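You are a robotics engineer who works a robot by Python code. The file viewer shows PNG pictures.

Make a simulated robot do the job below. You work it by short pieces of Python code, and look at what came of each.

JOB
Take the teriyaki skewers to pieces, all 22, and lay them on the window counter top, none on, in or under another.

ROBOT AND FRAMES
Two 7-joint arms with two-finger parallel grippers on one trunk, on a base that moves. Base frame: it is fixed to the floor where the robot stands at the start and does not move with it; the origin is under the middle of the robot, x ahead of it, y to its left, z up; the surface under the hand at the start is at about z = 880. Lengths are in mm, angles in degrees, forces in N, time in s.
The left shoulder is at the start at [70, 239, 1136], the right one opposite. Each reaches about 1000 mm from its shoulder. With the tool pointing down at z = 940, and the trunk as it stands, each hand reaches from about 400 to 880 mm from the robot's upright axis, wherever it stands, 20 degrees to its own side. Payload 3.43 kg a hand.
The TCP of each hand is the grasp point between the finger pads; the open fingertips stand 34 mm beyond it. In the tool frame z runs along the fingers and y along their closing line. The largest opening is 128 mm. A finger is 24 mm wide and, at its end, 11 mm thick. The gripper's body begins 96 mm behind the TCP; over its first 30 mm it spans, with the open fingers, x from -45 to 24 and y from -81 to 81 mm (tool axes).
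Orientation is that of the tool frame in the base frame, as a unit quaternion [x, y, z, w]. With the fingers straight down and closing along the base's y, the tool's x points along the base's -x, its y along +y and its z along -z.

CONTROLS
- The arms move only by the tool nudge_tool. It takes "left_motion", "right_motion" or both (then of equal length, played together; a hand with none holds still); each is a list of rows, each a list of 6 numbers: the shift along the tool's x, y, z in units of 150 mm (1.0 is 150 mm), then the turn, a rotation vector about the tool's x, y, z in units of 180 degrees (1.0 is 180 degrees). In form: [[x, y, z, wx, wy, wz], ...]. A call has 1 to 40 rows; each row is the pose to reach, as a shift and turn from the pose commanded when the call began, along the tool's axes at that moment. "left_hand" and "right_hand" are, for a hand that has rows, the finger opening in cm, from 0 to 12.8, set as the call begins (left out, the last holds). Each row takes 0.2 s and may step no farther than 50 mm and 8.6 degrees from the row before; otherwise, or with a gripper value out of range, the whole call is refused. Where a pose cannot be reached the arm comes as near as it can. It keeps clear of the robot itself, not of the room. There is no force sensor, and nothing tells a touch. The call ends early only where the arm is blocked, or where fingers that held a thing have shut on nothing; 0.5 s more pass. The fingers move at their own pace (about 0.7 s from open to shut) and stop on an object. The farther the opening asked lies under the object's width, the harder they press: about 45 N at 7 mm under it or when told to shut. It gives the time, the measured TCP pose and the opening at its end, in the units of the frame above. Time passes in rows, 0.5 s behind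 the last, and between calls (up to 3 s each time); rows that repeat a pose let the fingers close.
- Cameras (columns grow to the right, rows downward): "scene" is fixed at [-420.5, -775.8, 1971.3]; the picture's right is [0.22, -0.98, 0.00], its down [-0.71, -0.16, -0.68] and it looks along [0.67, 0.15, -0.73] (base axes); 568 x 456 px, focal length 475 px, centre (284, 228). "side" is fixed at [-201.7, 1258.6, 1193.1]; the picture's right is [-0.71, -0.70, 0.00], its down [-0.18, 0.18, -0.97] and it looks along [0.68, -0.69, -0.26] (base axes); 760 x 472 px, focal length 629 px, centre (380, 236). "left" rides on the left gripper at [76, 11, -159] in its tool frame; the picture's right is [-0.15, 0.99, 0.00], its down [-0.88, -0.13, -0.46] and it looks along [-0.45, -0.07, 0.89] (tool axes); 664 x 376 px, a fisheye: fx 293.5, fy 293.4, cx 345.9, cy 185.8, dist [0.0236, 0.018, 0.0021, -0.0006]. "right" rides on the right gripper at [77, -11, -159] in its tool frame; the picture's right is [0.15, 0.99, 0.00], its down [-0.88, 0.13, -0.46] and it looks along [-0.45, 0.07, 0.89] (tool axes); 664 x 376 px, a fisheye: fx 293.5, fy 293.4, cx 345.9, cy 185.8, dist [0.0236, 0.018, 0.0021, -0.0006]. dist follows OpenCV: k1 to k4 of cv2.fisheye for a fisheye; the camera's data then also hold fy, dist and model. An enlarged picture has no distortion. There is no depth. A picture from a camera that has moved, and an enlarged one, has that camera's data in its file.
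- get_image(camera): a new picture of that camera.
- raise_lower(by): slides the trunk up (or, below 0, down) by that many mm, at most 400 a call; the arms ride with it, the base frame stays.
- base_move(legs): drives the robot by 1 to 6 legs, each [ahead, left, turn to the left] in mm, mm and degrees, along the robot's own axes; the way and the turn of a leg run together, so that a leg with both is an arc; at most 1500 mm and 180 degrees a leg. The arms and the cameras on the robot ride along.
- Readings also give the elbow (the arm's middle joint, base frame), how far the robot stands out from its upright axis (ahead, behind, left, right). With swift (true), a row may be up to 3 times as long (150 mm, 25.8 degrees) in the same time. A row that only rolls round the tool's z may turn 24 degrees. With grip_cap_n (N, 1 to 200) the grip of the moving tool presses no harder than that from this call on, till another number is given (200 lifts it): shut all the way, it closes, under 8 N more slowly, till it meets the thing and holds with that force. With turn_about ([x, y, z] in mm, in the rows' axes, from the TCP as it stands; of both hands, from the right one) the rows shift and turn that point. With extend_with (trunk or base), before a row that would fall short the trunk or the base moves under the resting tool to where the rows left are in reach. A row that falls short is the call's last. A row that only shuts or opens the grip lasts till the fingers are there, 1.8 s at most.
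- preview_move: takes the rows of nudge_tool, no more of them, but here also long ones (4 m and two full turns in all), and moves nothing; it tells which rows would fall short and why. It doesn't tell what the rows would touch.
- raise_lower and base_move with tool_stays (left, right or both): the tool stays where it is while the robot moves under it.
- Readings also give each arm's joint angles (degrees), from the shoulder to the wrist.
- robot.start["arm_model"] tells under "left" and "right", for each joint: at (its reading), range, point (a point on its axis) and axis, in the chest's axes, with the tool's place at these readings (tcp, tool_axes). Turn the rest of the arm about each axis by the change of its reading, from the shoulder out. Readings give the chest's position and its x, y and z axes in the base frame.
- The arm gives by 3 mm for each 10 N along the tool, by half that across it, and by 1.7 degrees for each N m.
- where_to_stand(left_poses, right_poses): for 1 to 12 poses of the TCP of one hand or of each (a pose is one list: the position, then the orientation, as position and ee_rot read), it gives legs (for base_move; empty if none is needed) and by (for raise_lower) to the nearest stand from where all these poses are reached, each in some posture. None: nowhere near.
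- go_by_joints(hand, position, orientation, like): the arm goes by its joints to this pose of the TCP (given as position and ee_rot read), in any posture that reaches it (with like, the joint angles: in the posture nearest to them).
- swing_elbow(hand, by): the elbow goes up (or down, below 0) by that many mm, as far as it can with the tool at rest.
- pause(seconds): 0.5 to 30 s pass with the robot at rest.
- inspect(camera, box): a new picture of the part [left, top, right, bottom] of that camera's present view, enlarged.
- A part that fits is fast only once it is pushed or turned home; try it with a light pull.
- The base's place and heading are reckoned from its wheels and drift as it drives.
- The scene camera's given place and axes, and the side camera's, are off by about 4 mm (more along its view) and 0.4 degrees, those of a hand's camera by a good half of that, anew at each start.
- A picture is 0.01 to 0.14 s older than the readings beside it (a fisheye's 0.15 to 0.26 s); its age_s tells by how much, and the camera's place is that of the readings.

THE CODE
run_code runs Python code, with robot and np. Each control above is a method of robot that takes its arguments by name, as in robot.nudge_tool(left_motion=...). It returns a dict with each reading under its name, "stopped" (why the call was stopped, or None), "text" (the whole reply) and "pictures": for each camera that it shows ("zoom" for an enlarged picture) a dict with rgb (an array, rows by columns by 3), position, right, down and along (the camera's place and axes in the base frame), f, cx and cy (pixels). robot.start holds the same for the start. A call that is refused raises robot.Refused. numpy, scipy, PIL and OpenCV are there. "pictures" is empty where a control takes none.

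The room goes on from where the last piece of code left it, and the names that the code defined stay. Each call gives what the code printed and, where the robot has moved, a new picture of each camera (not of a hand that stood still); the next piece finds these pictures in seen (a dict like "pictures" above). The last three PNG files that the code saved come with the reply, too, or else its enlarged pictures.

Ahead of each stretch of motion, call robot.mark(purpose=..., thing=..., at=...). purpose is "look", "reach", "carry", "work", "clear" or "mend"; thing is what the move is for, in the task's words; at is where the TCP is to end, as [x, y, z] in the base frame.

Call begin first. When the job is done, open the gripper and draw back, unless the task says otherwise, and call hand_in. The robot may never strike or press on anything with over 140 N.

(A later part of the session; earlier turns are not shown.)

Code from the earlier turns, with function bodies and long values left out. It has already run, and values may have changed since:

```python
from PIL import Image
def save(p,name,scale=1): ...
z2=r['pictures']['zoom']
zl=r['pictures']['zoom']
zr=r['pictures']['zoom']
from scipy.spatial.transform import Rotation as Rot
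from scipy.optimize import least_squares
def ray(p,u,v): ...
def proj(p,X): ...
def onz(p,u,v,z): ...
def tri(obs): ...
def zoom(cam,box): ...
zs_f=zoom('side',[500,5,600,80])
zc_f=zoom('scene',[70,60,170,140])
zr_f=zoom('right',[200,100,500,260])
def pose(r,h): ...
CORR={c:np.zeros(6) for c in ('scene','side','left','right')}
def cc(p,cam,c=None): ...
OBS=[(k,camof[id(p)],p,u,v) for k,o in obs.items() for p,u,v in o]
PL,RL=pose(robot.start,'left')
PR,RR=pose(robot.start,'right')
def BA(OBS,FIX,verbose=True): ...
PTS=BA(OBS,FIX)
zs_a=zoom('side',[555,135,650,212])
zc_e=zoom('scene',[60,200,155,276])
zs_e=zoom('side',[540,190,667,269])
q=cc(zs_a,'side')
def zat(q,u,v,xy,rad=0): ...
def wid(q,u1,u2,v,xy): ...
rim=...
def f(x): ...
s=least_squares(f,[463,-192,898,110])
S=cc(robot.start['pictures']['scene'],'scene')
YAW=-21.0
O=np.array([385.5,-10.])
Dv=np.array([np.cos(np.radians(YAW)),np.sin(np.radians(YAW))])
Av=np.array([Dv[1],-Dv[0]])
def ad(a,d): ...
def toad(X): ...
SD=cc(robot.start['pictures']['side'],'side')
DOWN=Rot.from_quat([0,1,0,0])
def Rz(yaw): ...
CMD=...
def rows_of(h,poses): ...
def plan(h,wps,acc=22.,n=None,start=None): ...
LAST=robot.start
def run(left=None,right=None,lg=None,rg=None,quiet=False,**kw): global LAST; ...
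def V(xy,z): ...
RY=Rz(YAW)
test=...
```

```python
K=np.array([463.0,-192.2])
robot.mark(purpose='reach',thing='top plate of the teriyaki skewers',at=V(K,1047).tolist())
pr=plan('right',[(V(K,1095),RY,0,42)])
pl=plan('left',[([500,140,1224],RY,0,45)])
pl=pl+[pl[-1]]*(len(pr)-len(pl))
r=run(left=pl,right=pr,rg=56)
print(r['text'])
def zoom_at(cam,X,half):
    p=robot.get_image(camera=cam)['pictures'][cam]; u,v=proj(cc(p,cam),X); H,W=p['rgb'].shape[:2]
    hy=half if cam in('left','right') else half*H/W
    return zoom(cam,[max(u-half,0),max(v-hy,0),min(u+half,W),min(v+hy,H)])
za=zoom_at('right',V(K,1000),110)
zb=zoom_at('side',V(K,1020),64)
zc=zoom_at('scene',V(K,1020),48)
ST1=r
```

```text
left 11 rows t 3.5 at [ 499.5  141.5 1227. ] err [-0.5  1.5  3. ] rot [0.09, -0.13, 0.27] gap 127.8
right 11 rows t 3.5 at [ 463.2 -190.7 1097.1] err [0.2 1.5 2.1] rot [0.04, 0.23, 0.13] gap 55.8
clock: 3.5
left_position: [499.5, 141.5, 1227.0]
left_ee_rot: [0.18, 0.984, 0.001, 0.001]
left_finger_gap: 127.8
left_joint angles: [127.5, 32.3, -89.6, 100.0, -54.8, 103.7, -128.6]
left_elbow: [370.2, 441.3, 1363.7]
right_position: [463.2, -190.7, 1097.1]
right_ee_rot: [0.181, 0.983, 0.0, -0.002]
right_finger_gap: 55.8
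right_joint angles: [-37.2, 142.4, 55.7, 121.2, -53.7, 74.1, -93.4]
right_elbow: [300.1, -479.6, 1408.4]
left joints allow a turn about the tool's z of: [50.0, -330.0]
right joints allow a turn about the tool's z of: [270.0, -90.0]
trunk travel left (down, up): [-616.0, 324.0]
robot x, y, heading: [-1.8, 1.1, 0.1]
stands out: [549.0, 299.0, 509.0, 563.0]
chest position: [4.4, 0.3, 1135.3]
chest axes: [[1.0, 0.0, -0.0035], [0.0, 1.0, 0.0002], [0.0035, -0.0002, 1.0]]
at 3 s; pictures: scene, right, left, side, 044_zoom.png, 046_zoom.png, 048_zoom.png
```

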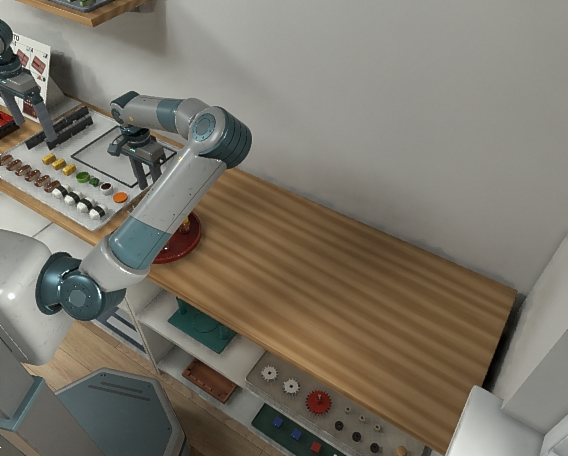

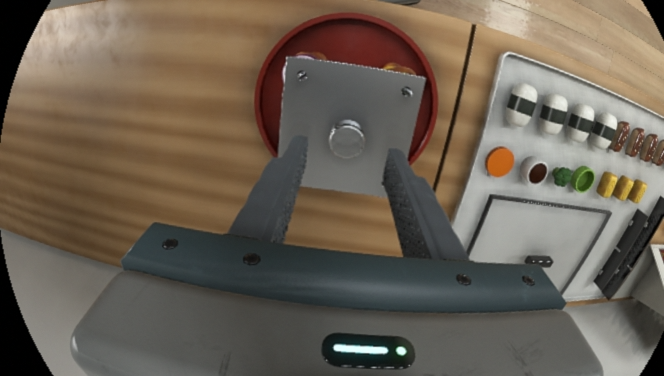

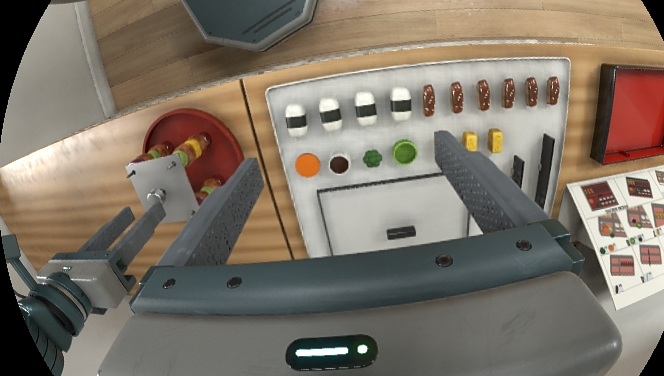

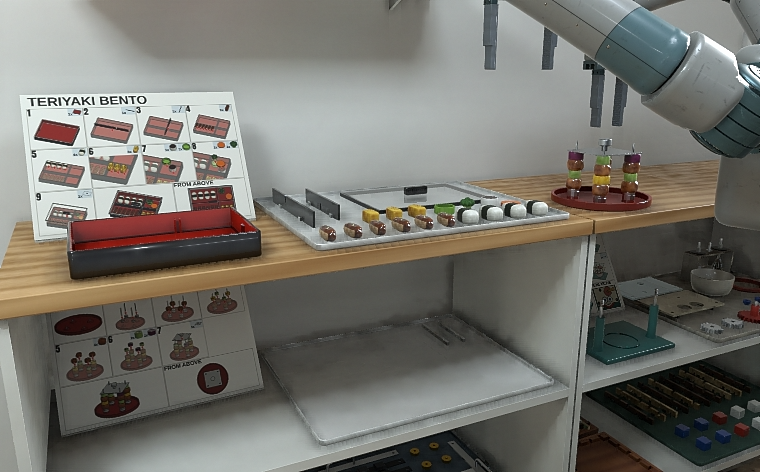

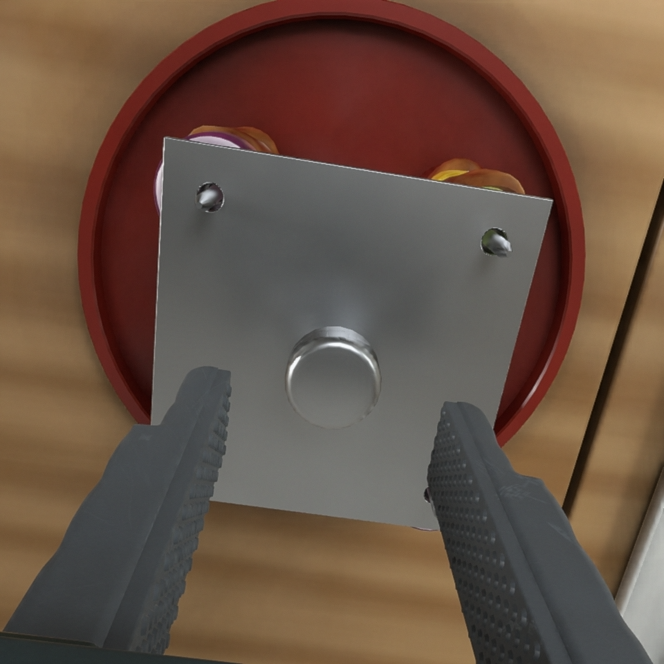

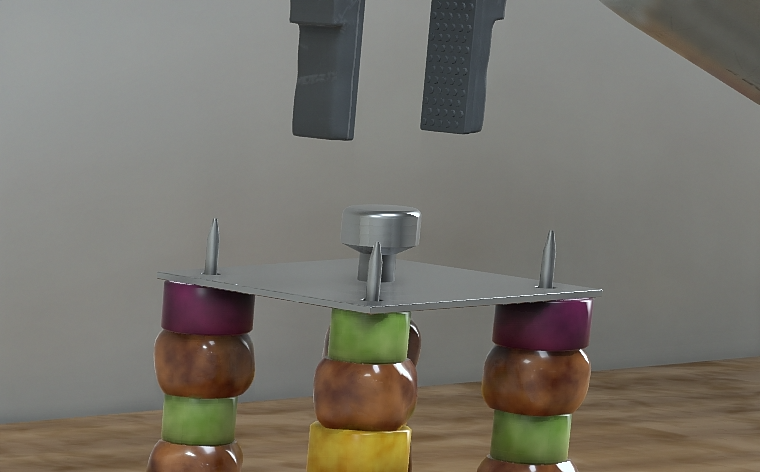

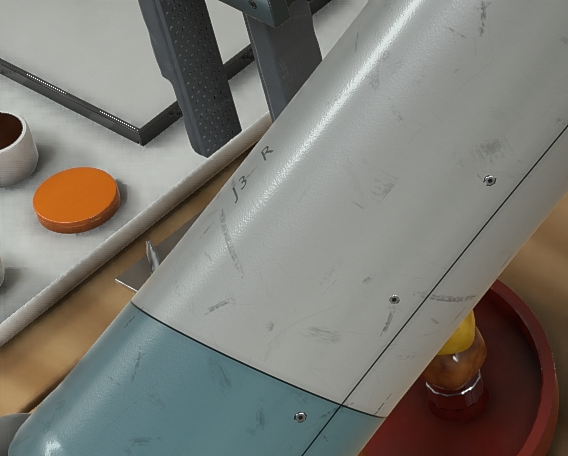

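```python
q=cc(za,'right')
new={'cA':(164,137),'cB':(553,199),'hA':(210,197),'hB':(496,242),'A':(204.5,202),'B':(510,252),'K':(334,385)}
for k,(u,v) in new.items(): print(k,proj(q,PTS[k]),(u,v),onz(q,u,v,PTS[k][2])-PTS[k])
P,R=pose(ST1,'right')
for s in (-1,1):
    for x in (-12,12):
        X=P+R.apply([x,s*27.9,34]); print(s,x,proj(q,X),proj(cc(zb,'side'),X),proj(cc(zc,'scene'),X))
r2=robot.get_image(camera='right'); print(r2['text'])
print(R.inv().apply(za['position']-P), RR.inv().apply(zr['position']-PR))
```

```text
cA [164.4 142.6] (164, 137) [-1.5  0.4  0. ]
cB [549.3 205.3] (553, 199) [-1.6  1.3  0. ]
hA [210.5 201.8] (210, 197) [-1.4  0.2  0. ]
hB [492.8 246.2] (496, 242) [-1.   1.1  0. ]
A [199.2 211. ] (204.5, 202) [-2.   2.2  0. ]
B [508.6 260.4] (510, 252) [-2.3  0.7  0. ]
K [329.7 388.3] (334, 385) [-0.7  1.5  0. ]
-1 -12 [230.2 454.1] [418.8 122.8] [323.4 170.2]
-1 12 [237.9 371. ] [463.6 127.2] [287.9 198.9]
1 -12 [428.5 480.5] [312.5 128. ] [238.6 127.2]
1 12 [446.7 400.3] [356.5 132.7] [202.8 155. ]
taken
[  76.   -11.2 -158.4] [  75.6  -10.8 -158.2]
at 3 s; pictures: none, as the robot has not moved
```

```python
GRP={id(zl):'L0',id(zr):'R0',id(zr_f):'R0',id(za):'R1'}
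HP={'L0':(PL,RL,2.5,.3),'R0':(PR,RR,1.5,.25),'R1':(P,R,.4,.12)}
OBS+=[(k,'right',za,u,v) for k,(u,v) in new.items()]
OBS+=[('O','scene',zc_e,235,268),('O','side',zs_e,329,179),('O','right',zr,583,236)]
FX=[('side',zs_f,'L0',[-12,-64,34],432,409),('side',zs_f,'L0',[12,-64,34],492,409),('side',zs_f,'L0',[12,64,34],310,409),
('scene',zc_f,'L0',[12,-64,34],413,421),('scene',zc_f,'L0',[-12,64,34],192,361),('scene',zc_f,'L0',[12,64,34],168,388),
('right',zr_f,'R0',[-12,-64,34],142,294),('right',zr_f,'R0',[12,-64,34],141,232),('right',zr_f,'R0',[-12,64,34],489,343),('right',zr_f,'R0',[12,64,34],507,284),
('right',za,'R1',[12,-27.9,34],231,370),('right',za,'R1',[12,27.9,34],443,401),('right',za,'R1',[-12,27.9,34],427,480),
('side',zb,'R1',[-12,-27.9,34],420,129),('side',zb,'R1',[12,-27.9,34],466,134),('side',zb,'R1',[12,27.9,34],355,140),
('scene',zc,'R1',[-12,27.9,34],242,131),('scene',zc,'R1',[12,27.9,34],207,158)]
def BA2():
    cams=list(CORR); names=sorted({o[0] for o in OBS}); G=list(HP)
    X0=[tri([(cc(p,c),u,v) for k,c,p,u,v in OBS if k==n])[0] for n in names]; n0=24+6*len(G)
    def res(x):
        C={c:x[6*i:6*i+6] for i,c in enumerate(cams)}; H={g:x[24+6*i:30+6*i] for i,g in enumerate(G)}; X=x[n0:].reshape(-1,3); r=[]
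        HR={g:Rot.from_rotvec(np.radians(H[g][3:])) for g in G}
        for k,c,p,u,v in OBS:
            q=cc(p,c,C[c]); Xi=X[names.index(k)]; g=GRP.get(id(p))
            if g: Xi=HR[g].inv().apply(Xi-HP[g][0]-H[g][:3])+HP[g][0]
            r+=list((proj(q,Xi)-[u,v])*((Xi-q['position'])@q['along'])/q['f']/(1. if k in 'OK' else .5))
        for c,p,g,Xt,u,v in FX:
            q=cc(p,c,C[c]); Xi=HP[g][1].apply(Xt)
            Xi=HP[g][0]+(Xi if c in('left','right') else HR[g].apply(Xi)+H[g][:3])
            r+=list((proj(q,Xi)-[u,v])*((Xi-q['position'])@q['along'])/q['f']/.5)
        for c in cams: r+=list(C[c]/(np.array([3,3,5,.3,.3,.3])*(1 if c in('scene','side') else .6)))
        for g in G: r+=list(H[g][:3]/HP[g][2])+list(H[g][3:]/HP[g][3])
        return np.array(r)
    s=least_squares(res,np.concatenate([np.concatenate([CORR[c] for c in cams]),np.zeros(6*len(G)),np.ravel(X0)]))
    for i,c in enumerate(cams): CORR[c]=s.x[6*i:6*i+6].copy(); print(c,np.round(CORR[c],2).tolist())
    for i,g in enumerate(G): print(g,np.round(s.x[24+6*i:30+6*i],2).tolist())
    print('rms',np.sqrt(np.mean(s.fun**2)),'max',np.abs(s.fun).max())
    X=dict(zip(names,s.x[n0:].reshape(-1,3)))
    for n in names: print(n,X[n])
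    return X
PTS=BA2()
q=cc(zs_a,'side')
print('knob top',zat(q,396,24,PTS['K']),'knob bottom',zat(q,396,62,PTS['K'],13))
for v,r in [(171,16),(237,12),(287,13),(355,12),(368,13),(399,13),(416,16)]: print('A',v,zat(q,548,v,PTS['A'],r))
rim=[(cc(zs_a,'side'),[(280,313),(470,327)]),(cc(za,'right'),[(78,245),(585,262),(140,75),(530,108),(100,362),(540,403)]),(cc(z2,'scene'),[(93,290),(485,241),(440,160)])]
s=least_squares(f,[463,-192,898,110]);print(s.x,s.fun)
```

```text
scene [-3.37, -0.22, 1.37, -0.02, -0.31, 0.03]
side [3.1, -1.25, 0.61, -0.05, 0.08, -0.09]
left [-0.38, -0.36, -0.81, 0.04, 0.04, 0.07]
right [-0.53, -0.25, -0.06, -0.1, -0.02, 0.05]
L0 [-1.26, 0.7, 1.08, 0.14, 0.06, -0.08]
R0 [0.46, 1.84, 1.29, 0.12, 0.06, 0.08]
R1 [0.04, -0.16, -0.14, 0.0, -0.07, -0.06]
rms 0.7702504608111242 max 2.307761929087322
A [ 403.9 -216.1 1026.9]
B [ 436.5 -132.3 1027.1]
C [ 519.8 -165.1 1026.9]
D [ 487.7 -248.9 1026.8]
K [ 461.8 -191.1 1032.3]
O [385.2  -9.9 879.4]
cA [ 384.8 -225.1 1004.9]
cB [ 427.7 -113.8 1004.6]
cC [ 539.1 -156.1 1004.7]
cD [ 495.8 -267.8 1003.6]
hA [ 403.8 -216.4 1005.1]
hB [ 436.  -132.6 1005.4]
hC [ 519.8 -164.5 1005. ]
hD [ 487.5 -248.5 1005. ]
knob top [ 462.9 -190.7 1033.5] knob bottom [ 456.3 -179.4 1020.3]
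A 171 [ 401.5 -199.8  981.8]
A 237 [ 400.8 -204.4  956. ]
A 287 [ 398.7 -204.2  936.9]
A 355 [ 396.7 -206.1  910.4]
A 368 [ 395.9 -205.4  905.5]
A 399 [ 394.8 -205.8  893.4]
A 416 [ 393.  -203.3  887.3]
[ 463.1 -192.2  898.3  116.2] [ 2.5 -2.5 -0.4  0.1  2.4 -2.8 -0.7 -0.4  2.  -0.3  0.2]
at 3 s; pictures: none, as the robot has not moved
```

```python
CMD['right'][0]=np.array(ST1['right_position'],float); CMD['left'][0]=np.array(ST1['left_position'],float)
K=np.array([462.0,-190.8])
robot.mark(purpose='reach',thing='top plate of the teriyaki skewers',at=V(K,1050).tolist())
run(right=plan('right',[(V(K,1050),RY,0,25)]))
def hold(h,n=1): return [(CMD[h][0].copy(),CMD[h][1])]*n
r=run(right=hold('right'),rg=0,grip_cap_n=25)
assert 24<r['right_finger_gap']<33
robot.mark(purpose='carry',thing='top plate of the teriyaki skewers',at=V(ad(150,385),928).tolist())
r=run(right=plan('right',[(V(K,1092),RY,0,12)]))
zb=zoom('side',[540,125,667,215])
za=zoom_at('right',V(K,1040),120)
```

```text
right 4 rows t 4.6 at [ 461.7 -190.1 1048.8] err [-0.3  0.7 -1.2] rot [-0.07, 0.25, 0.13] gap 55.8
right 1 rows t 6.3 at [ 462.1 -190.6 1048.8] err [ 0.1  0.2 -1.2] rot [0.02, 0.11, 0.13] gap 29.3
right 5 rows t 7.7 at [ 460.3 -189.7 1090.9] err [-1.7  1.1 -1.1] rot [0.02, 0.11, 0.13] gap 29.3
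at 8 s; pictures: scene, right, side, 054_zoom.png, 056_zoom.png
```

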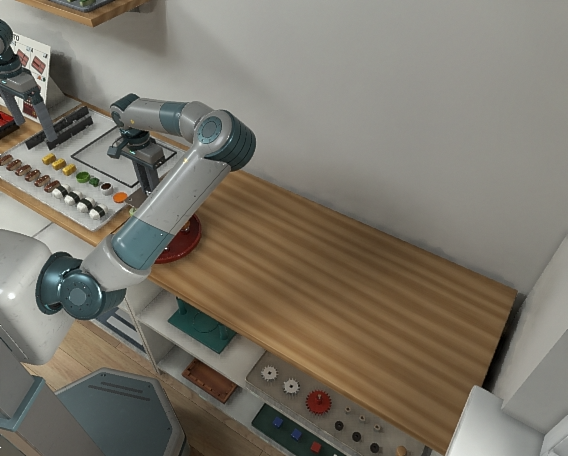

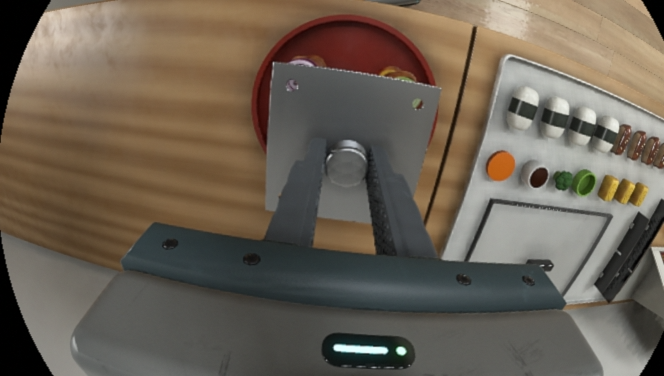

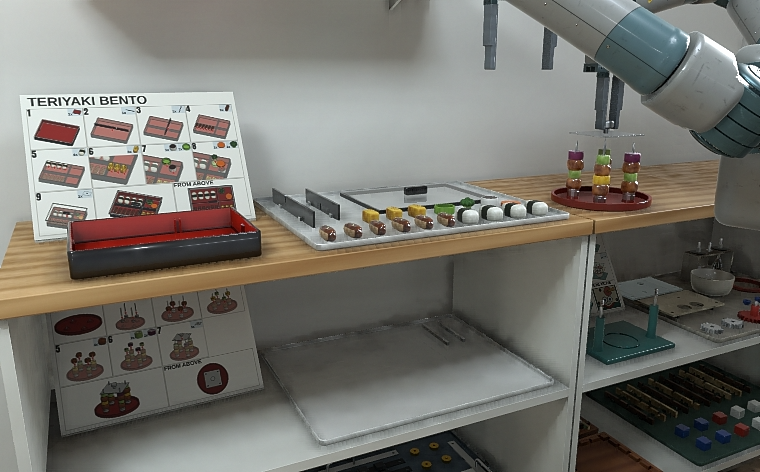

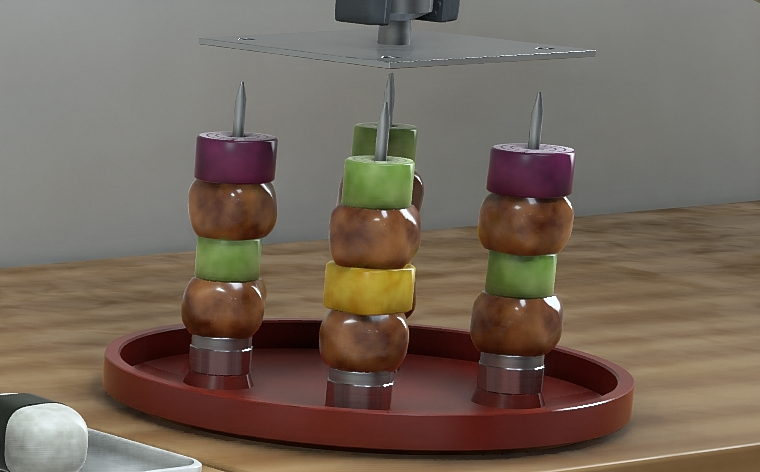

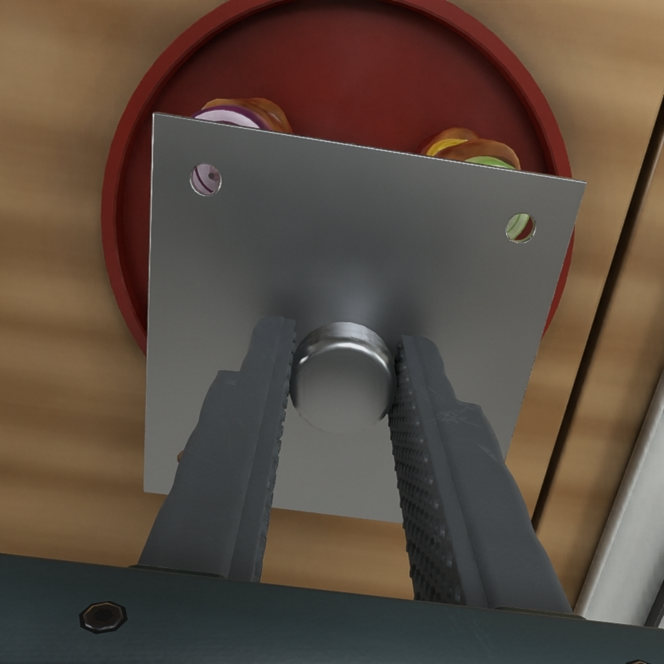

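```python
T=ad(150,385)
r=run(right=plan('right',[(V(T,1095),RY,70,45),(V(T,945),RY,0,45),(V(T,926),RY,0,12)]))
print(r['right_joint angles'],r['right_elbow'])
zb=zoom_at('side',V(T,900),64)
zc=zoom_at('scene',V(T,900),60)
za=zoom_at('right',V(T,885),120)
```

```text
right 12 rows t 10.5 at [ 693.4 -287.3  926.9] err [2.2 0.7 0.9] rot [0.02, 0.11, 0.13] gap 29.3
[-66.2, 145.6, 52.3, 82.7, -66.5, 70.4, -121.3] [415.7, -460.7, 1268.7]
at 10 s; pictures: scene, right, side, 060_zoom.png, 062_zoom.png, 064_zoom.png
```

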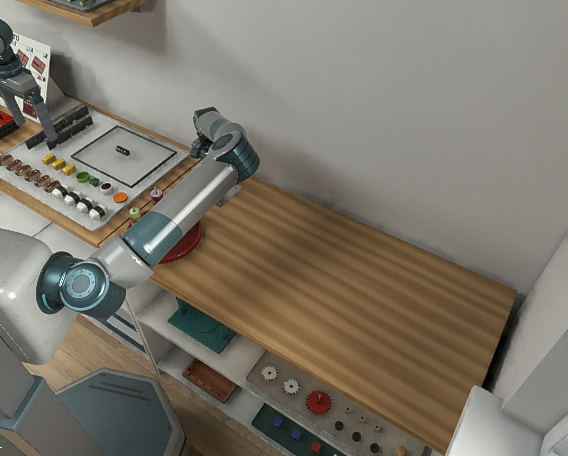

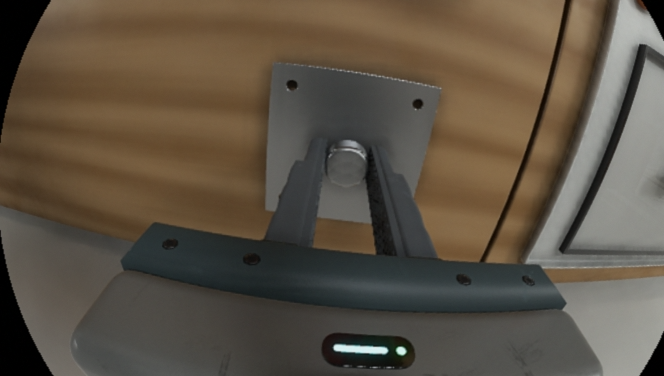

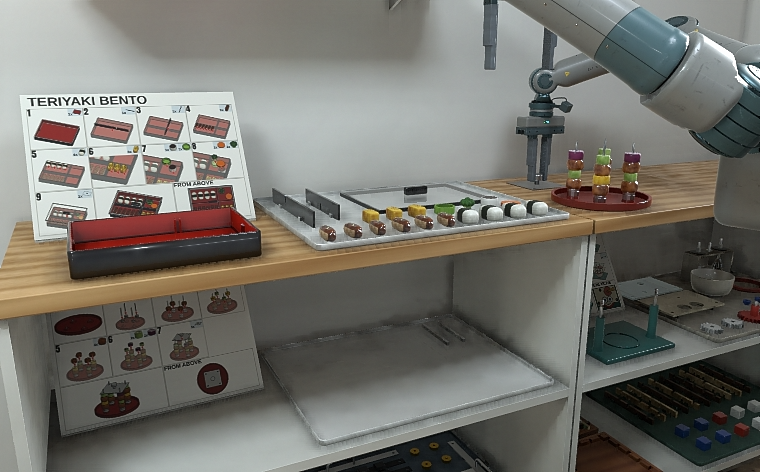

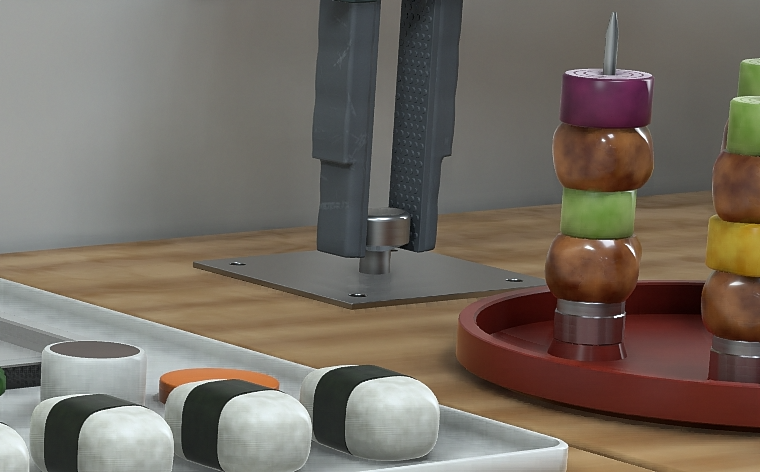

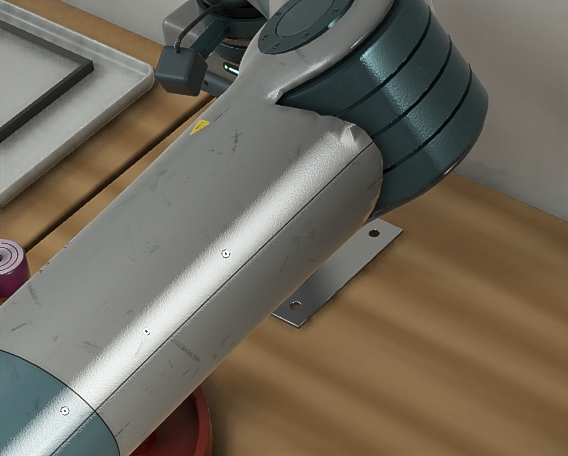

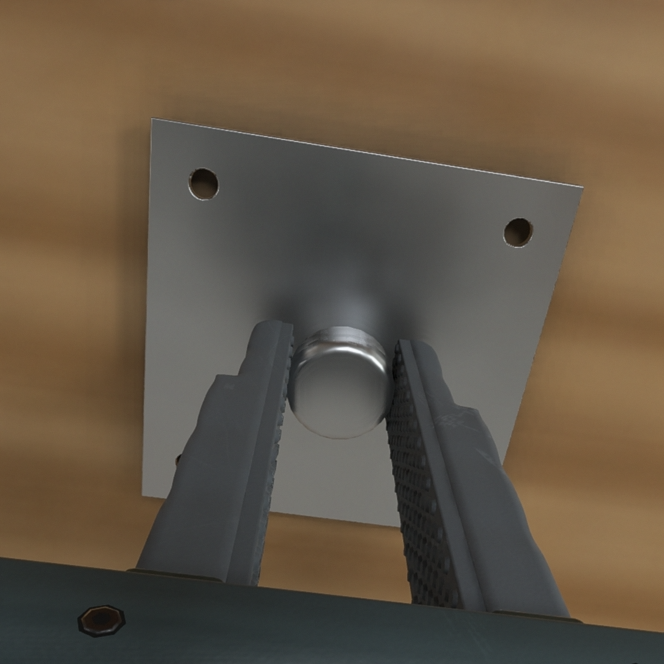

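```python
SK={k:PTS[k][:2].copy() for k in 'ABCD'}
robot.mark(purpose='clear',thing='top plate of the teriyaki skewers',at=V(T,1000).tolist())
box=[480,150,607,229]
z_before=zoom('side',box)
r=run(right=hold('right'),rg=58)
z_after=zoom('side',box)
robot.mark(purpose='reach',thing='red onion piece',at=V(SK['C'],1019).tolist())
r=run(right=plan('right',[(V(T,1085),RY,70,45),(V(SK['C'],1085),RY,0,45)]))
print(r['right_joint angles'],r['right_elbow'])
Image.fromarray(np.vstack([z_before['rgb'][60:280],z_after['rgb'][60:280]])).save('a.png')
za=zoom_at('right',V(K,1000),120); save(za,'b.png')
zb=zoom('side',[540,115,667,205]); save(zb,'c.png')
for k in 'ABCD': print(k,proj(cc(za,'right'),V(SK[k],1027)),proj(cc(zb,'side'),V(SK[k],1027)))
for a,d in ((640,170),(640,380),(320,170),(320,380)):
    t=robot.preview_move(right_motion=rows_of('right',[(V(SK['C'],945),RY),(V(SK['C'],1085),RY),(V(ad(a,d),1000),RY),(V(ad(a,d),912),RY),(V(ad(a,d),1000),RY),(V(SK['B'],1085),RY),(V(SK['B'],945),RY),(V(SK['A'],945),RY)]))['text']
    print(a,d,t[:300])
```

```text
right 1 rows t 11.0 at [ 693.5 -286.7  925.4] err [ 2.3  1.3 -0.6] rot [0.02, 0.11, 0.13] gap 58.6
right 11 rows t 13.8 at [ 518.5 -165.9 1084.1] err [-1.3 -0.8 -0.9] rot [0.04, 0.23, 0.13] gap 58.6
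[-45.3, 146.5, 59.8, 112.2, -56.7, 76.0, -94.6] [349.5, -451.9, 1387.2]
A [202.  147.2] [539.7 146. ]
B [521.1 203.1] [384.8 155.4]
C [473.  495.7] [243.5 134.4]
D [211.4 459.5] [392.8 125.9]
640 170 every row is in reach
640 380 every row is in reach
320 170 every row is in reach
320 380 every row is in reach
at 14 s; pictures: scene, right, side, a.png, b.png, c.png
```

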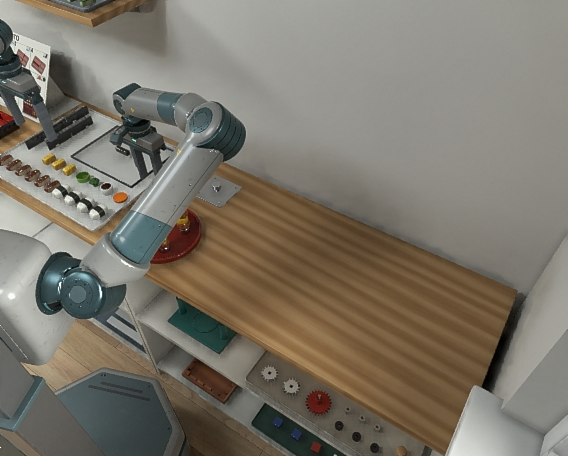

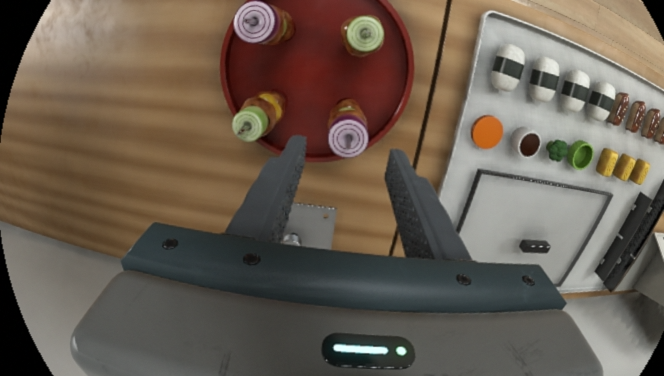

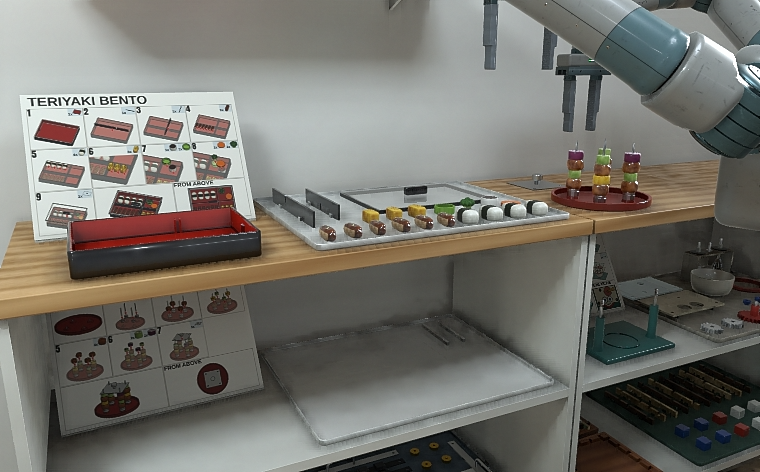

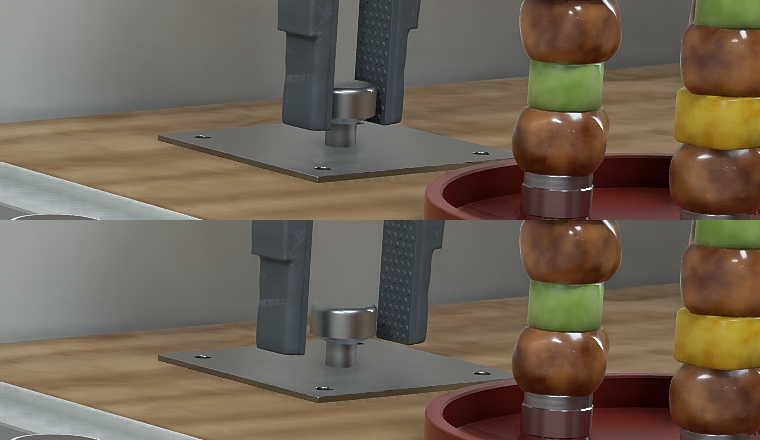

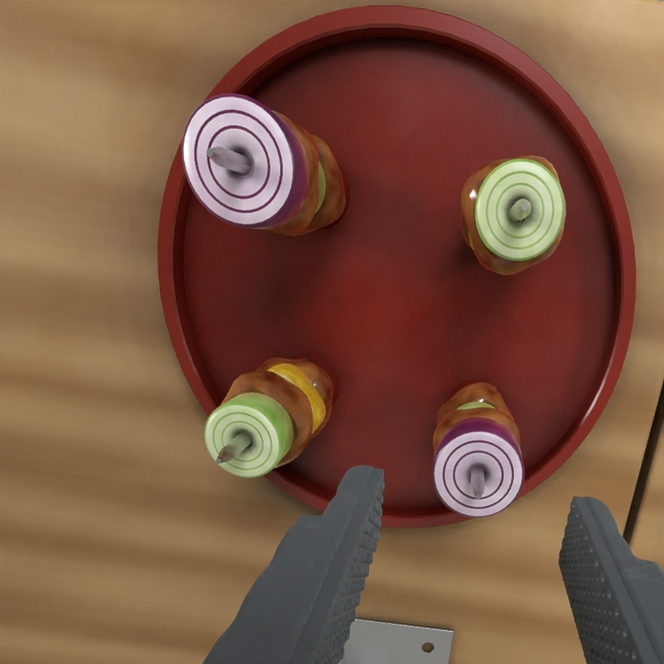

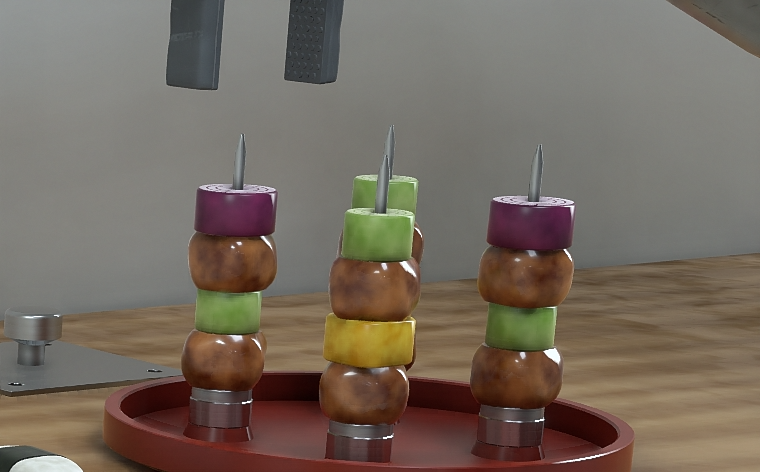

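```python
q=cc(za,'right')
for k,(u,v),(u2,v2) in zip('ABCD',[(209,153),(524,204),(477,497),(218,461)],[(238,160),(520,209),(478,473),(243,441)]): print(k,onz(q,u,v,1027)[:2]-SK[k],onz(q,u2,v2,1002.5)[:2]-SK[k])
Pm=pose(LAST,'right')[0]
g=CMD['right'][0][:2]+onz(q,478,473,1002.5)[:2]-Pm[:2]; print('cmd',g,g-SK['C'])
g=(g+SK['C']+[.4,1.2])/2
robot.mark(purpose='reach',thing='red onion piece',at=V(g,1020).tolist())
run(right=plan('right',[(V(g,1020.5),RY,0,30)]))
r=run(right=hold('right'),rg=0,grip_cap_n=15)
assert 30<r['right_finger_gap']<39
robot.mark(purpose='carry',thing='red onion piece',at=V(ad(640,380),918).tolist())
r=run(right=plan('right',[(V(g,1034),RY,0,10)]))
zb=zoom('side',[540,125,667,215])
za=zoom_at('right',V(K,1000),140)
```

```text
A [1.7 1.3] [1.  1.8]
B [0.4 0.8] [0.7 1.2]
C [0.8 1.3] [0.1 1.9]
D [1. 2.] [0.9 2.9]
cmd [ 521.2 -162.3] [1.4 2.8]
right 4 rows t 15.1 at [ 519.9 -165.3 1017.8] err [-0.8 -2.2 -2.7] rot [0.04, 0.23, 0.13] gap 58.6
right 1 rows t 17.0 at [ 520.2 -165.1 1018.2] err [-0.5 -2.  -2.3] rot [0.13, 0.09, 0.02] gap 34.8
right 2 rows t 17.9 at [ 520.2 -164.7 1031.1] err [-0.5 -1.6 -2.9] rot [0.13, 0.09, 0.02] gap 34.8
at 18 s; pictures: scene, right, side, 081_zoom.png, 083_zoom.png
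```

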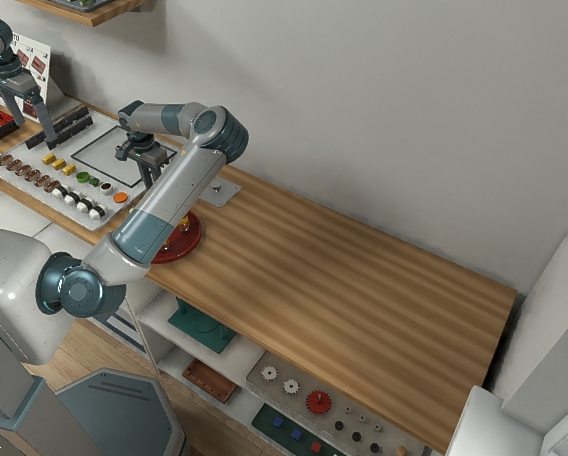

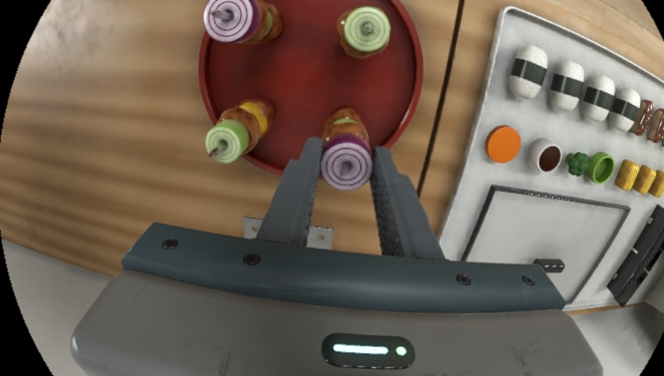

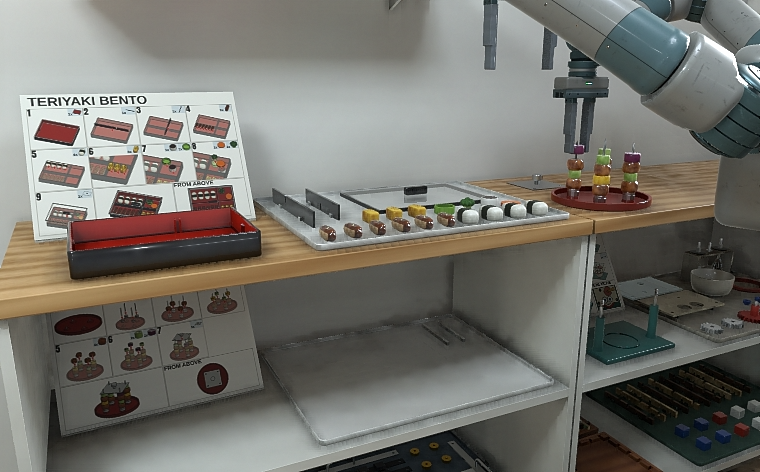

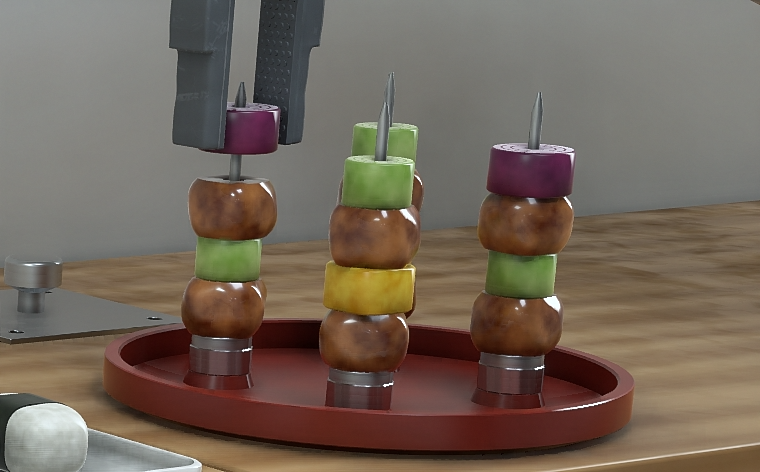

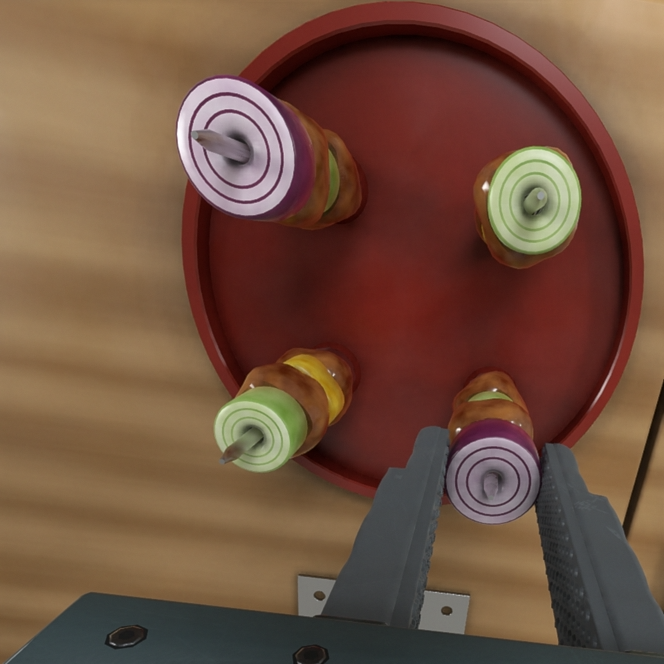

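```python
ZTOP=880.; ZSAFE=1105.
def carry_path(T,zp,vup=25):
    g=CMD['right'][0][:2]; Rg=CMD['right'][1]; u=(T-g)/np.linalg.norm(T-g)
    # stay above the tips till clear of the stand, then slope down to the place
    s=0
    while np.linalg.norm(g+u*s-K)<125: s+=5
    M=g+u*s
    w=[(V(g,ZSAFE),Rg,36,vup)]
    if np.linalg.norm(T-M)>110: w+=[(V(M,ZSAFE-3),Rg,45,48),(V(T,zp+65),Rg,45,48)]
    else: w+=[(V(T,ZSAFE-15),Rg,60,48)]
    return plan('right',w+[(V(T,zp+10),Rg,0,40),(V(T,zp),Rg,0,12)])
T=ad(640,380)
zp=1020.5-(982.3-ZTOP)
r=run(right=carry_path(T,zp))
print(r['right_joint angles'],r['right_elbow'])
zb=zoom_at('side',V(T,900),64)
zc=zoom_at('scene',V(T,900),50)
```

```text
right 19 rows t 22.9 at [ 512.4 -745.2  918.6] err [ 1.5 -1.5  0.4] rot [0.13, 0.09, 0.02] gap 34.8
[-52.9, 104.3, 42.6, 69.2, -77.8, 82.6, -170.0] [186.3, -649.1, 1193.4]
at 23 s; pictures: scene, right, side, 087_zoom.png, 089_zoom.png
```

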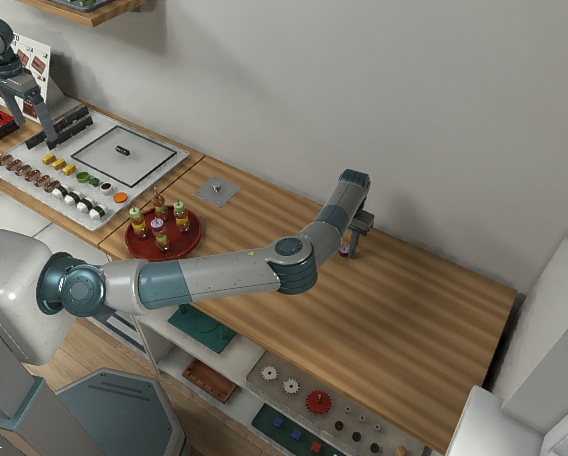

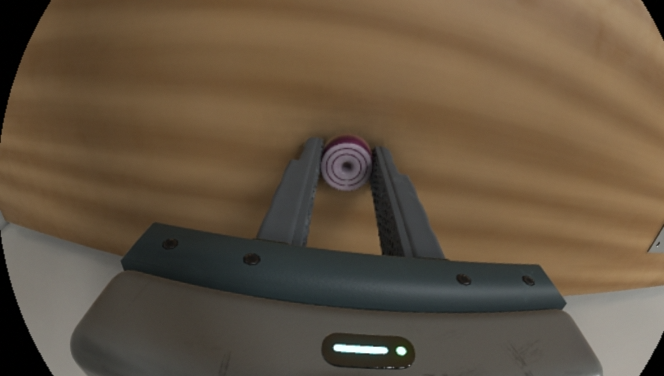

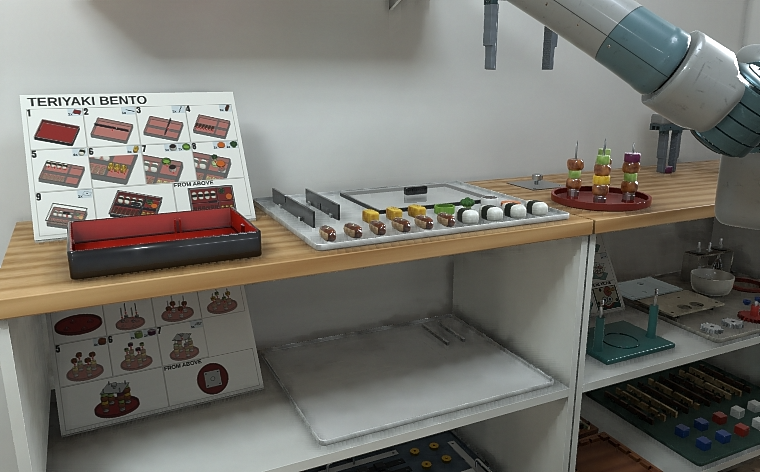

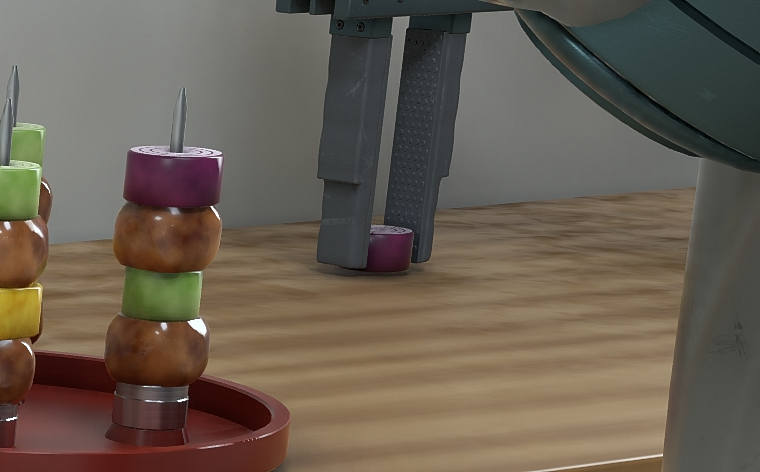

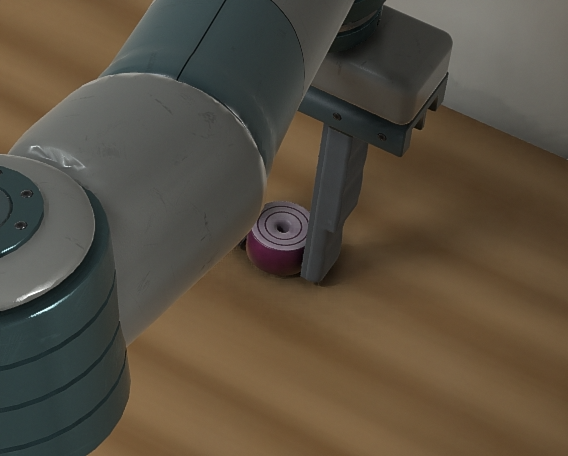

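```python
box=[610,125,737,204]
i0=zoom('side',box)
r=run(right=[(V(T,zp-2.8),RY)])
i1=zoom('side',box)
robot.mark(purpose='clear',thing='red onion piece',at=CMD['right'][0].tolist())
r=run(right=hold('right'),rg=58)
i2=zoom('side',box)
Image.fromarray(np.hstack([i['rgb'][170:330,260:420] for i in (i0,i1,i2)])).resize((1440,480),Image.LANCZOS).save('a.png')
SK={k:PTS[k][:2]+[.5,.9] for k in 'ABCD'}
OFF=np.array([-0.6,-1.5,-2.3])   # measured minus commanded, at the stand
def reach_path(g,zg,Rg=None,vdown=36):
    Rg=RY if Rg is None else Rg
    T=CMD['right'][0][:2]; z0=CMD['right'][0][2]; R0=CMD['right'][1]; u=(T-g)/np.linalg.norm(T-g); s=0
    while np.linalg.norm(g+u*s-K)<135: s+=5
    M=g+u*s
    if np.linalg.norm(T-M)>110: w=[(V(T,z0+65),R0,45,45),(V(M,ZSAFE-3),Rg,45,48)]
    else: w=[(V(T,ZSAFE-10),R0,60,45)]
    return plan('right',w+[(V(g,ZSAFE),Rg,36,48),(V(g,zg),Rg,0,vdown)])
robot.mark(purpose='reach',thing='leek piece',at=V(SK['D'],1020).tolist())
r=run(right=reach_path(SK['D']-OFF[:2],1020-OFF[2]))
print(r['right_joint angles'],r['right_elbow'],SK['D'])
za=zoom_at('right',V(SK['D'],1000),70); save(za,'b.png'); print(proj(cc(za,'right'),V(SK['D'],1002.5)),proj(cc(za,'right'),V(r['right_position'],1002.5)))
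zb=zoom('side',[540,125,667,215]); save(zb,'c.png')
```

```text
right 1 rows t 23.4 at [ 511.5 -745.3  915.7] err [ 0.6 -1.6  0.3] rot [0.13, 0.09, 0.02] gap 34.8
right 1 rows t 24.0 at [ 512.6 -743.9  915.1] err [ 1.7 -0.2 -0.3] rot [0.13, 0.09, 0.02] gap 58.0
right 17 rows t 28.5 at [ 488.  -245.5 1022.4] err [-0.8  1.   0.1] rot [0.02, 0.11, 0.02] gap 58.0
[-44.2, 135.7, 51.0, 122.5, -64.8, 71.4, -96.1] [309.0, -520.9, 1352.2] [ 488.2 -248. ]
[333.6 345.8] [350.2 341.1]
at 29 s; pictures: scene, right, side, a.png, b.png, c.png
```

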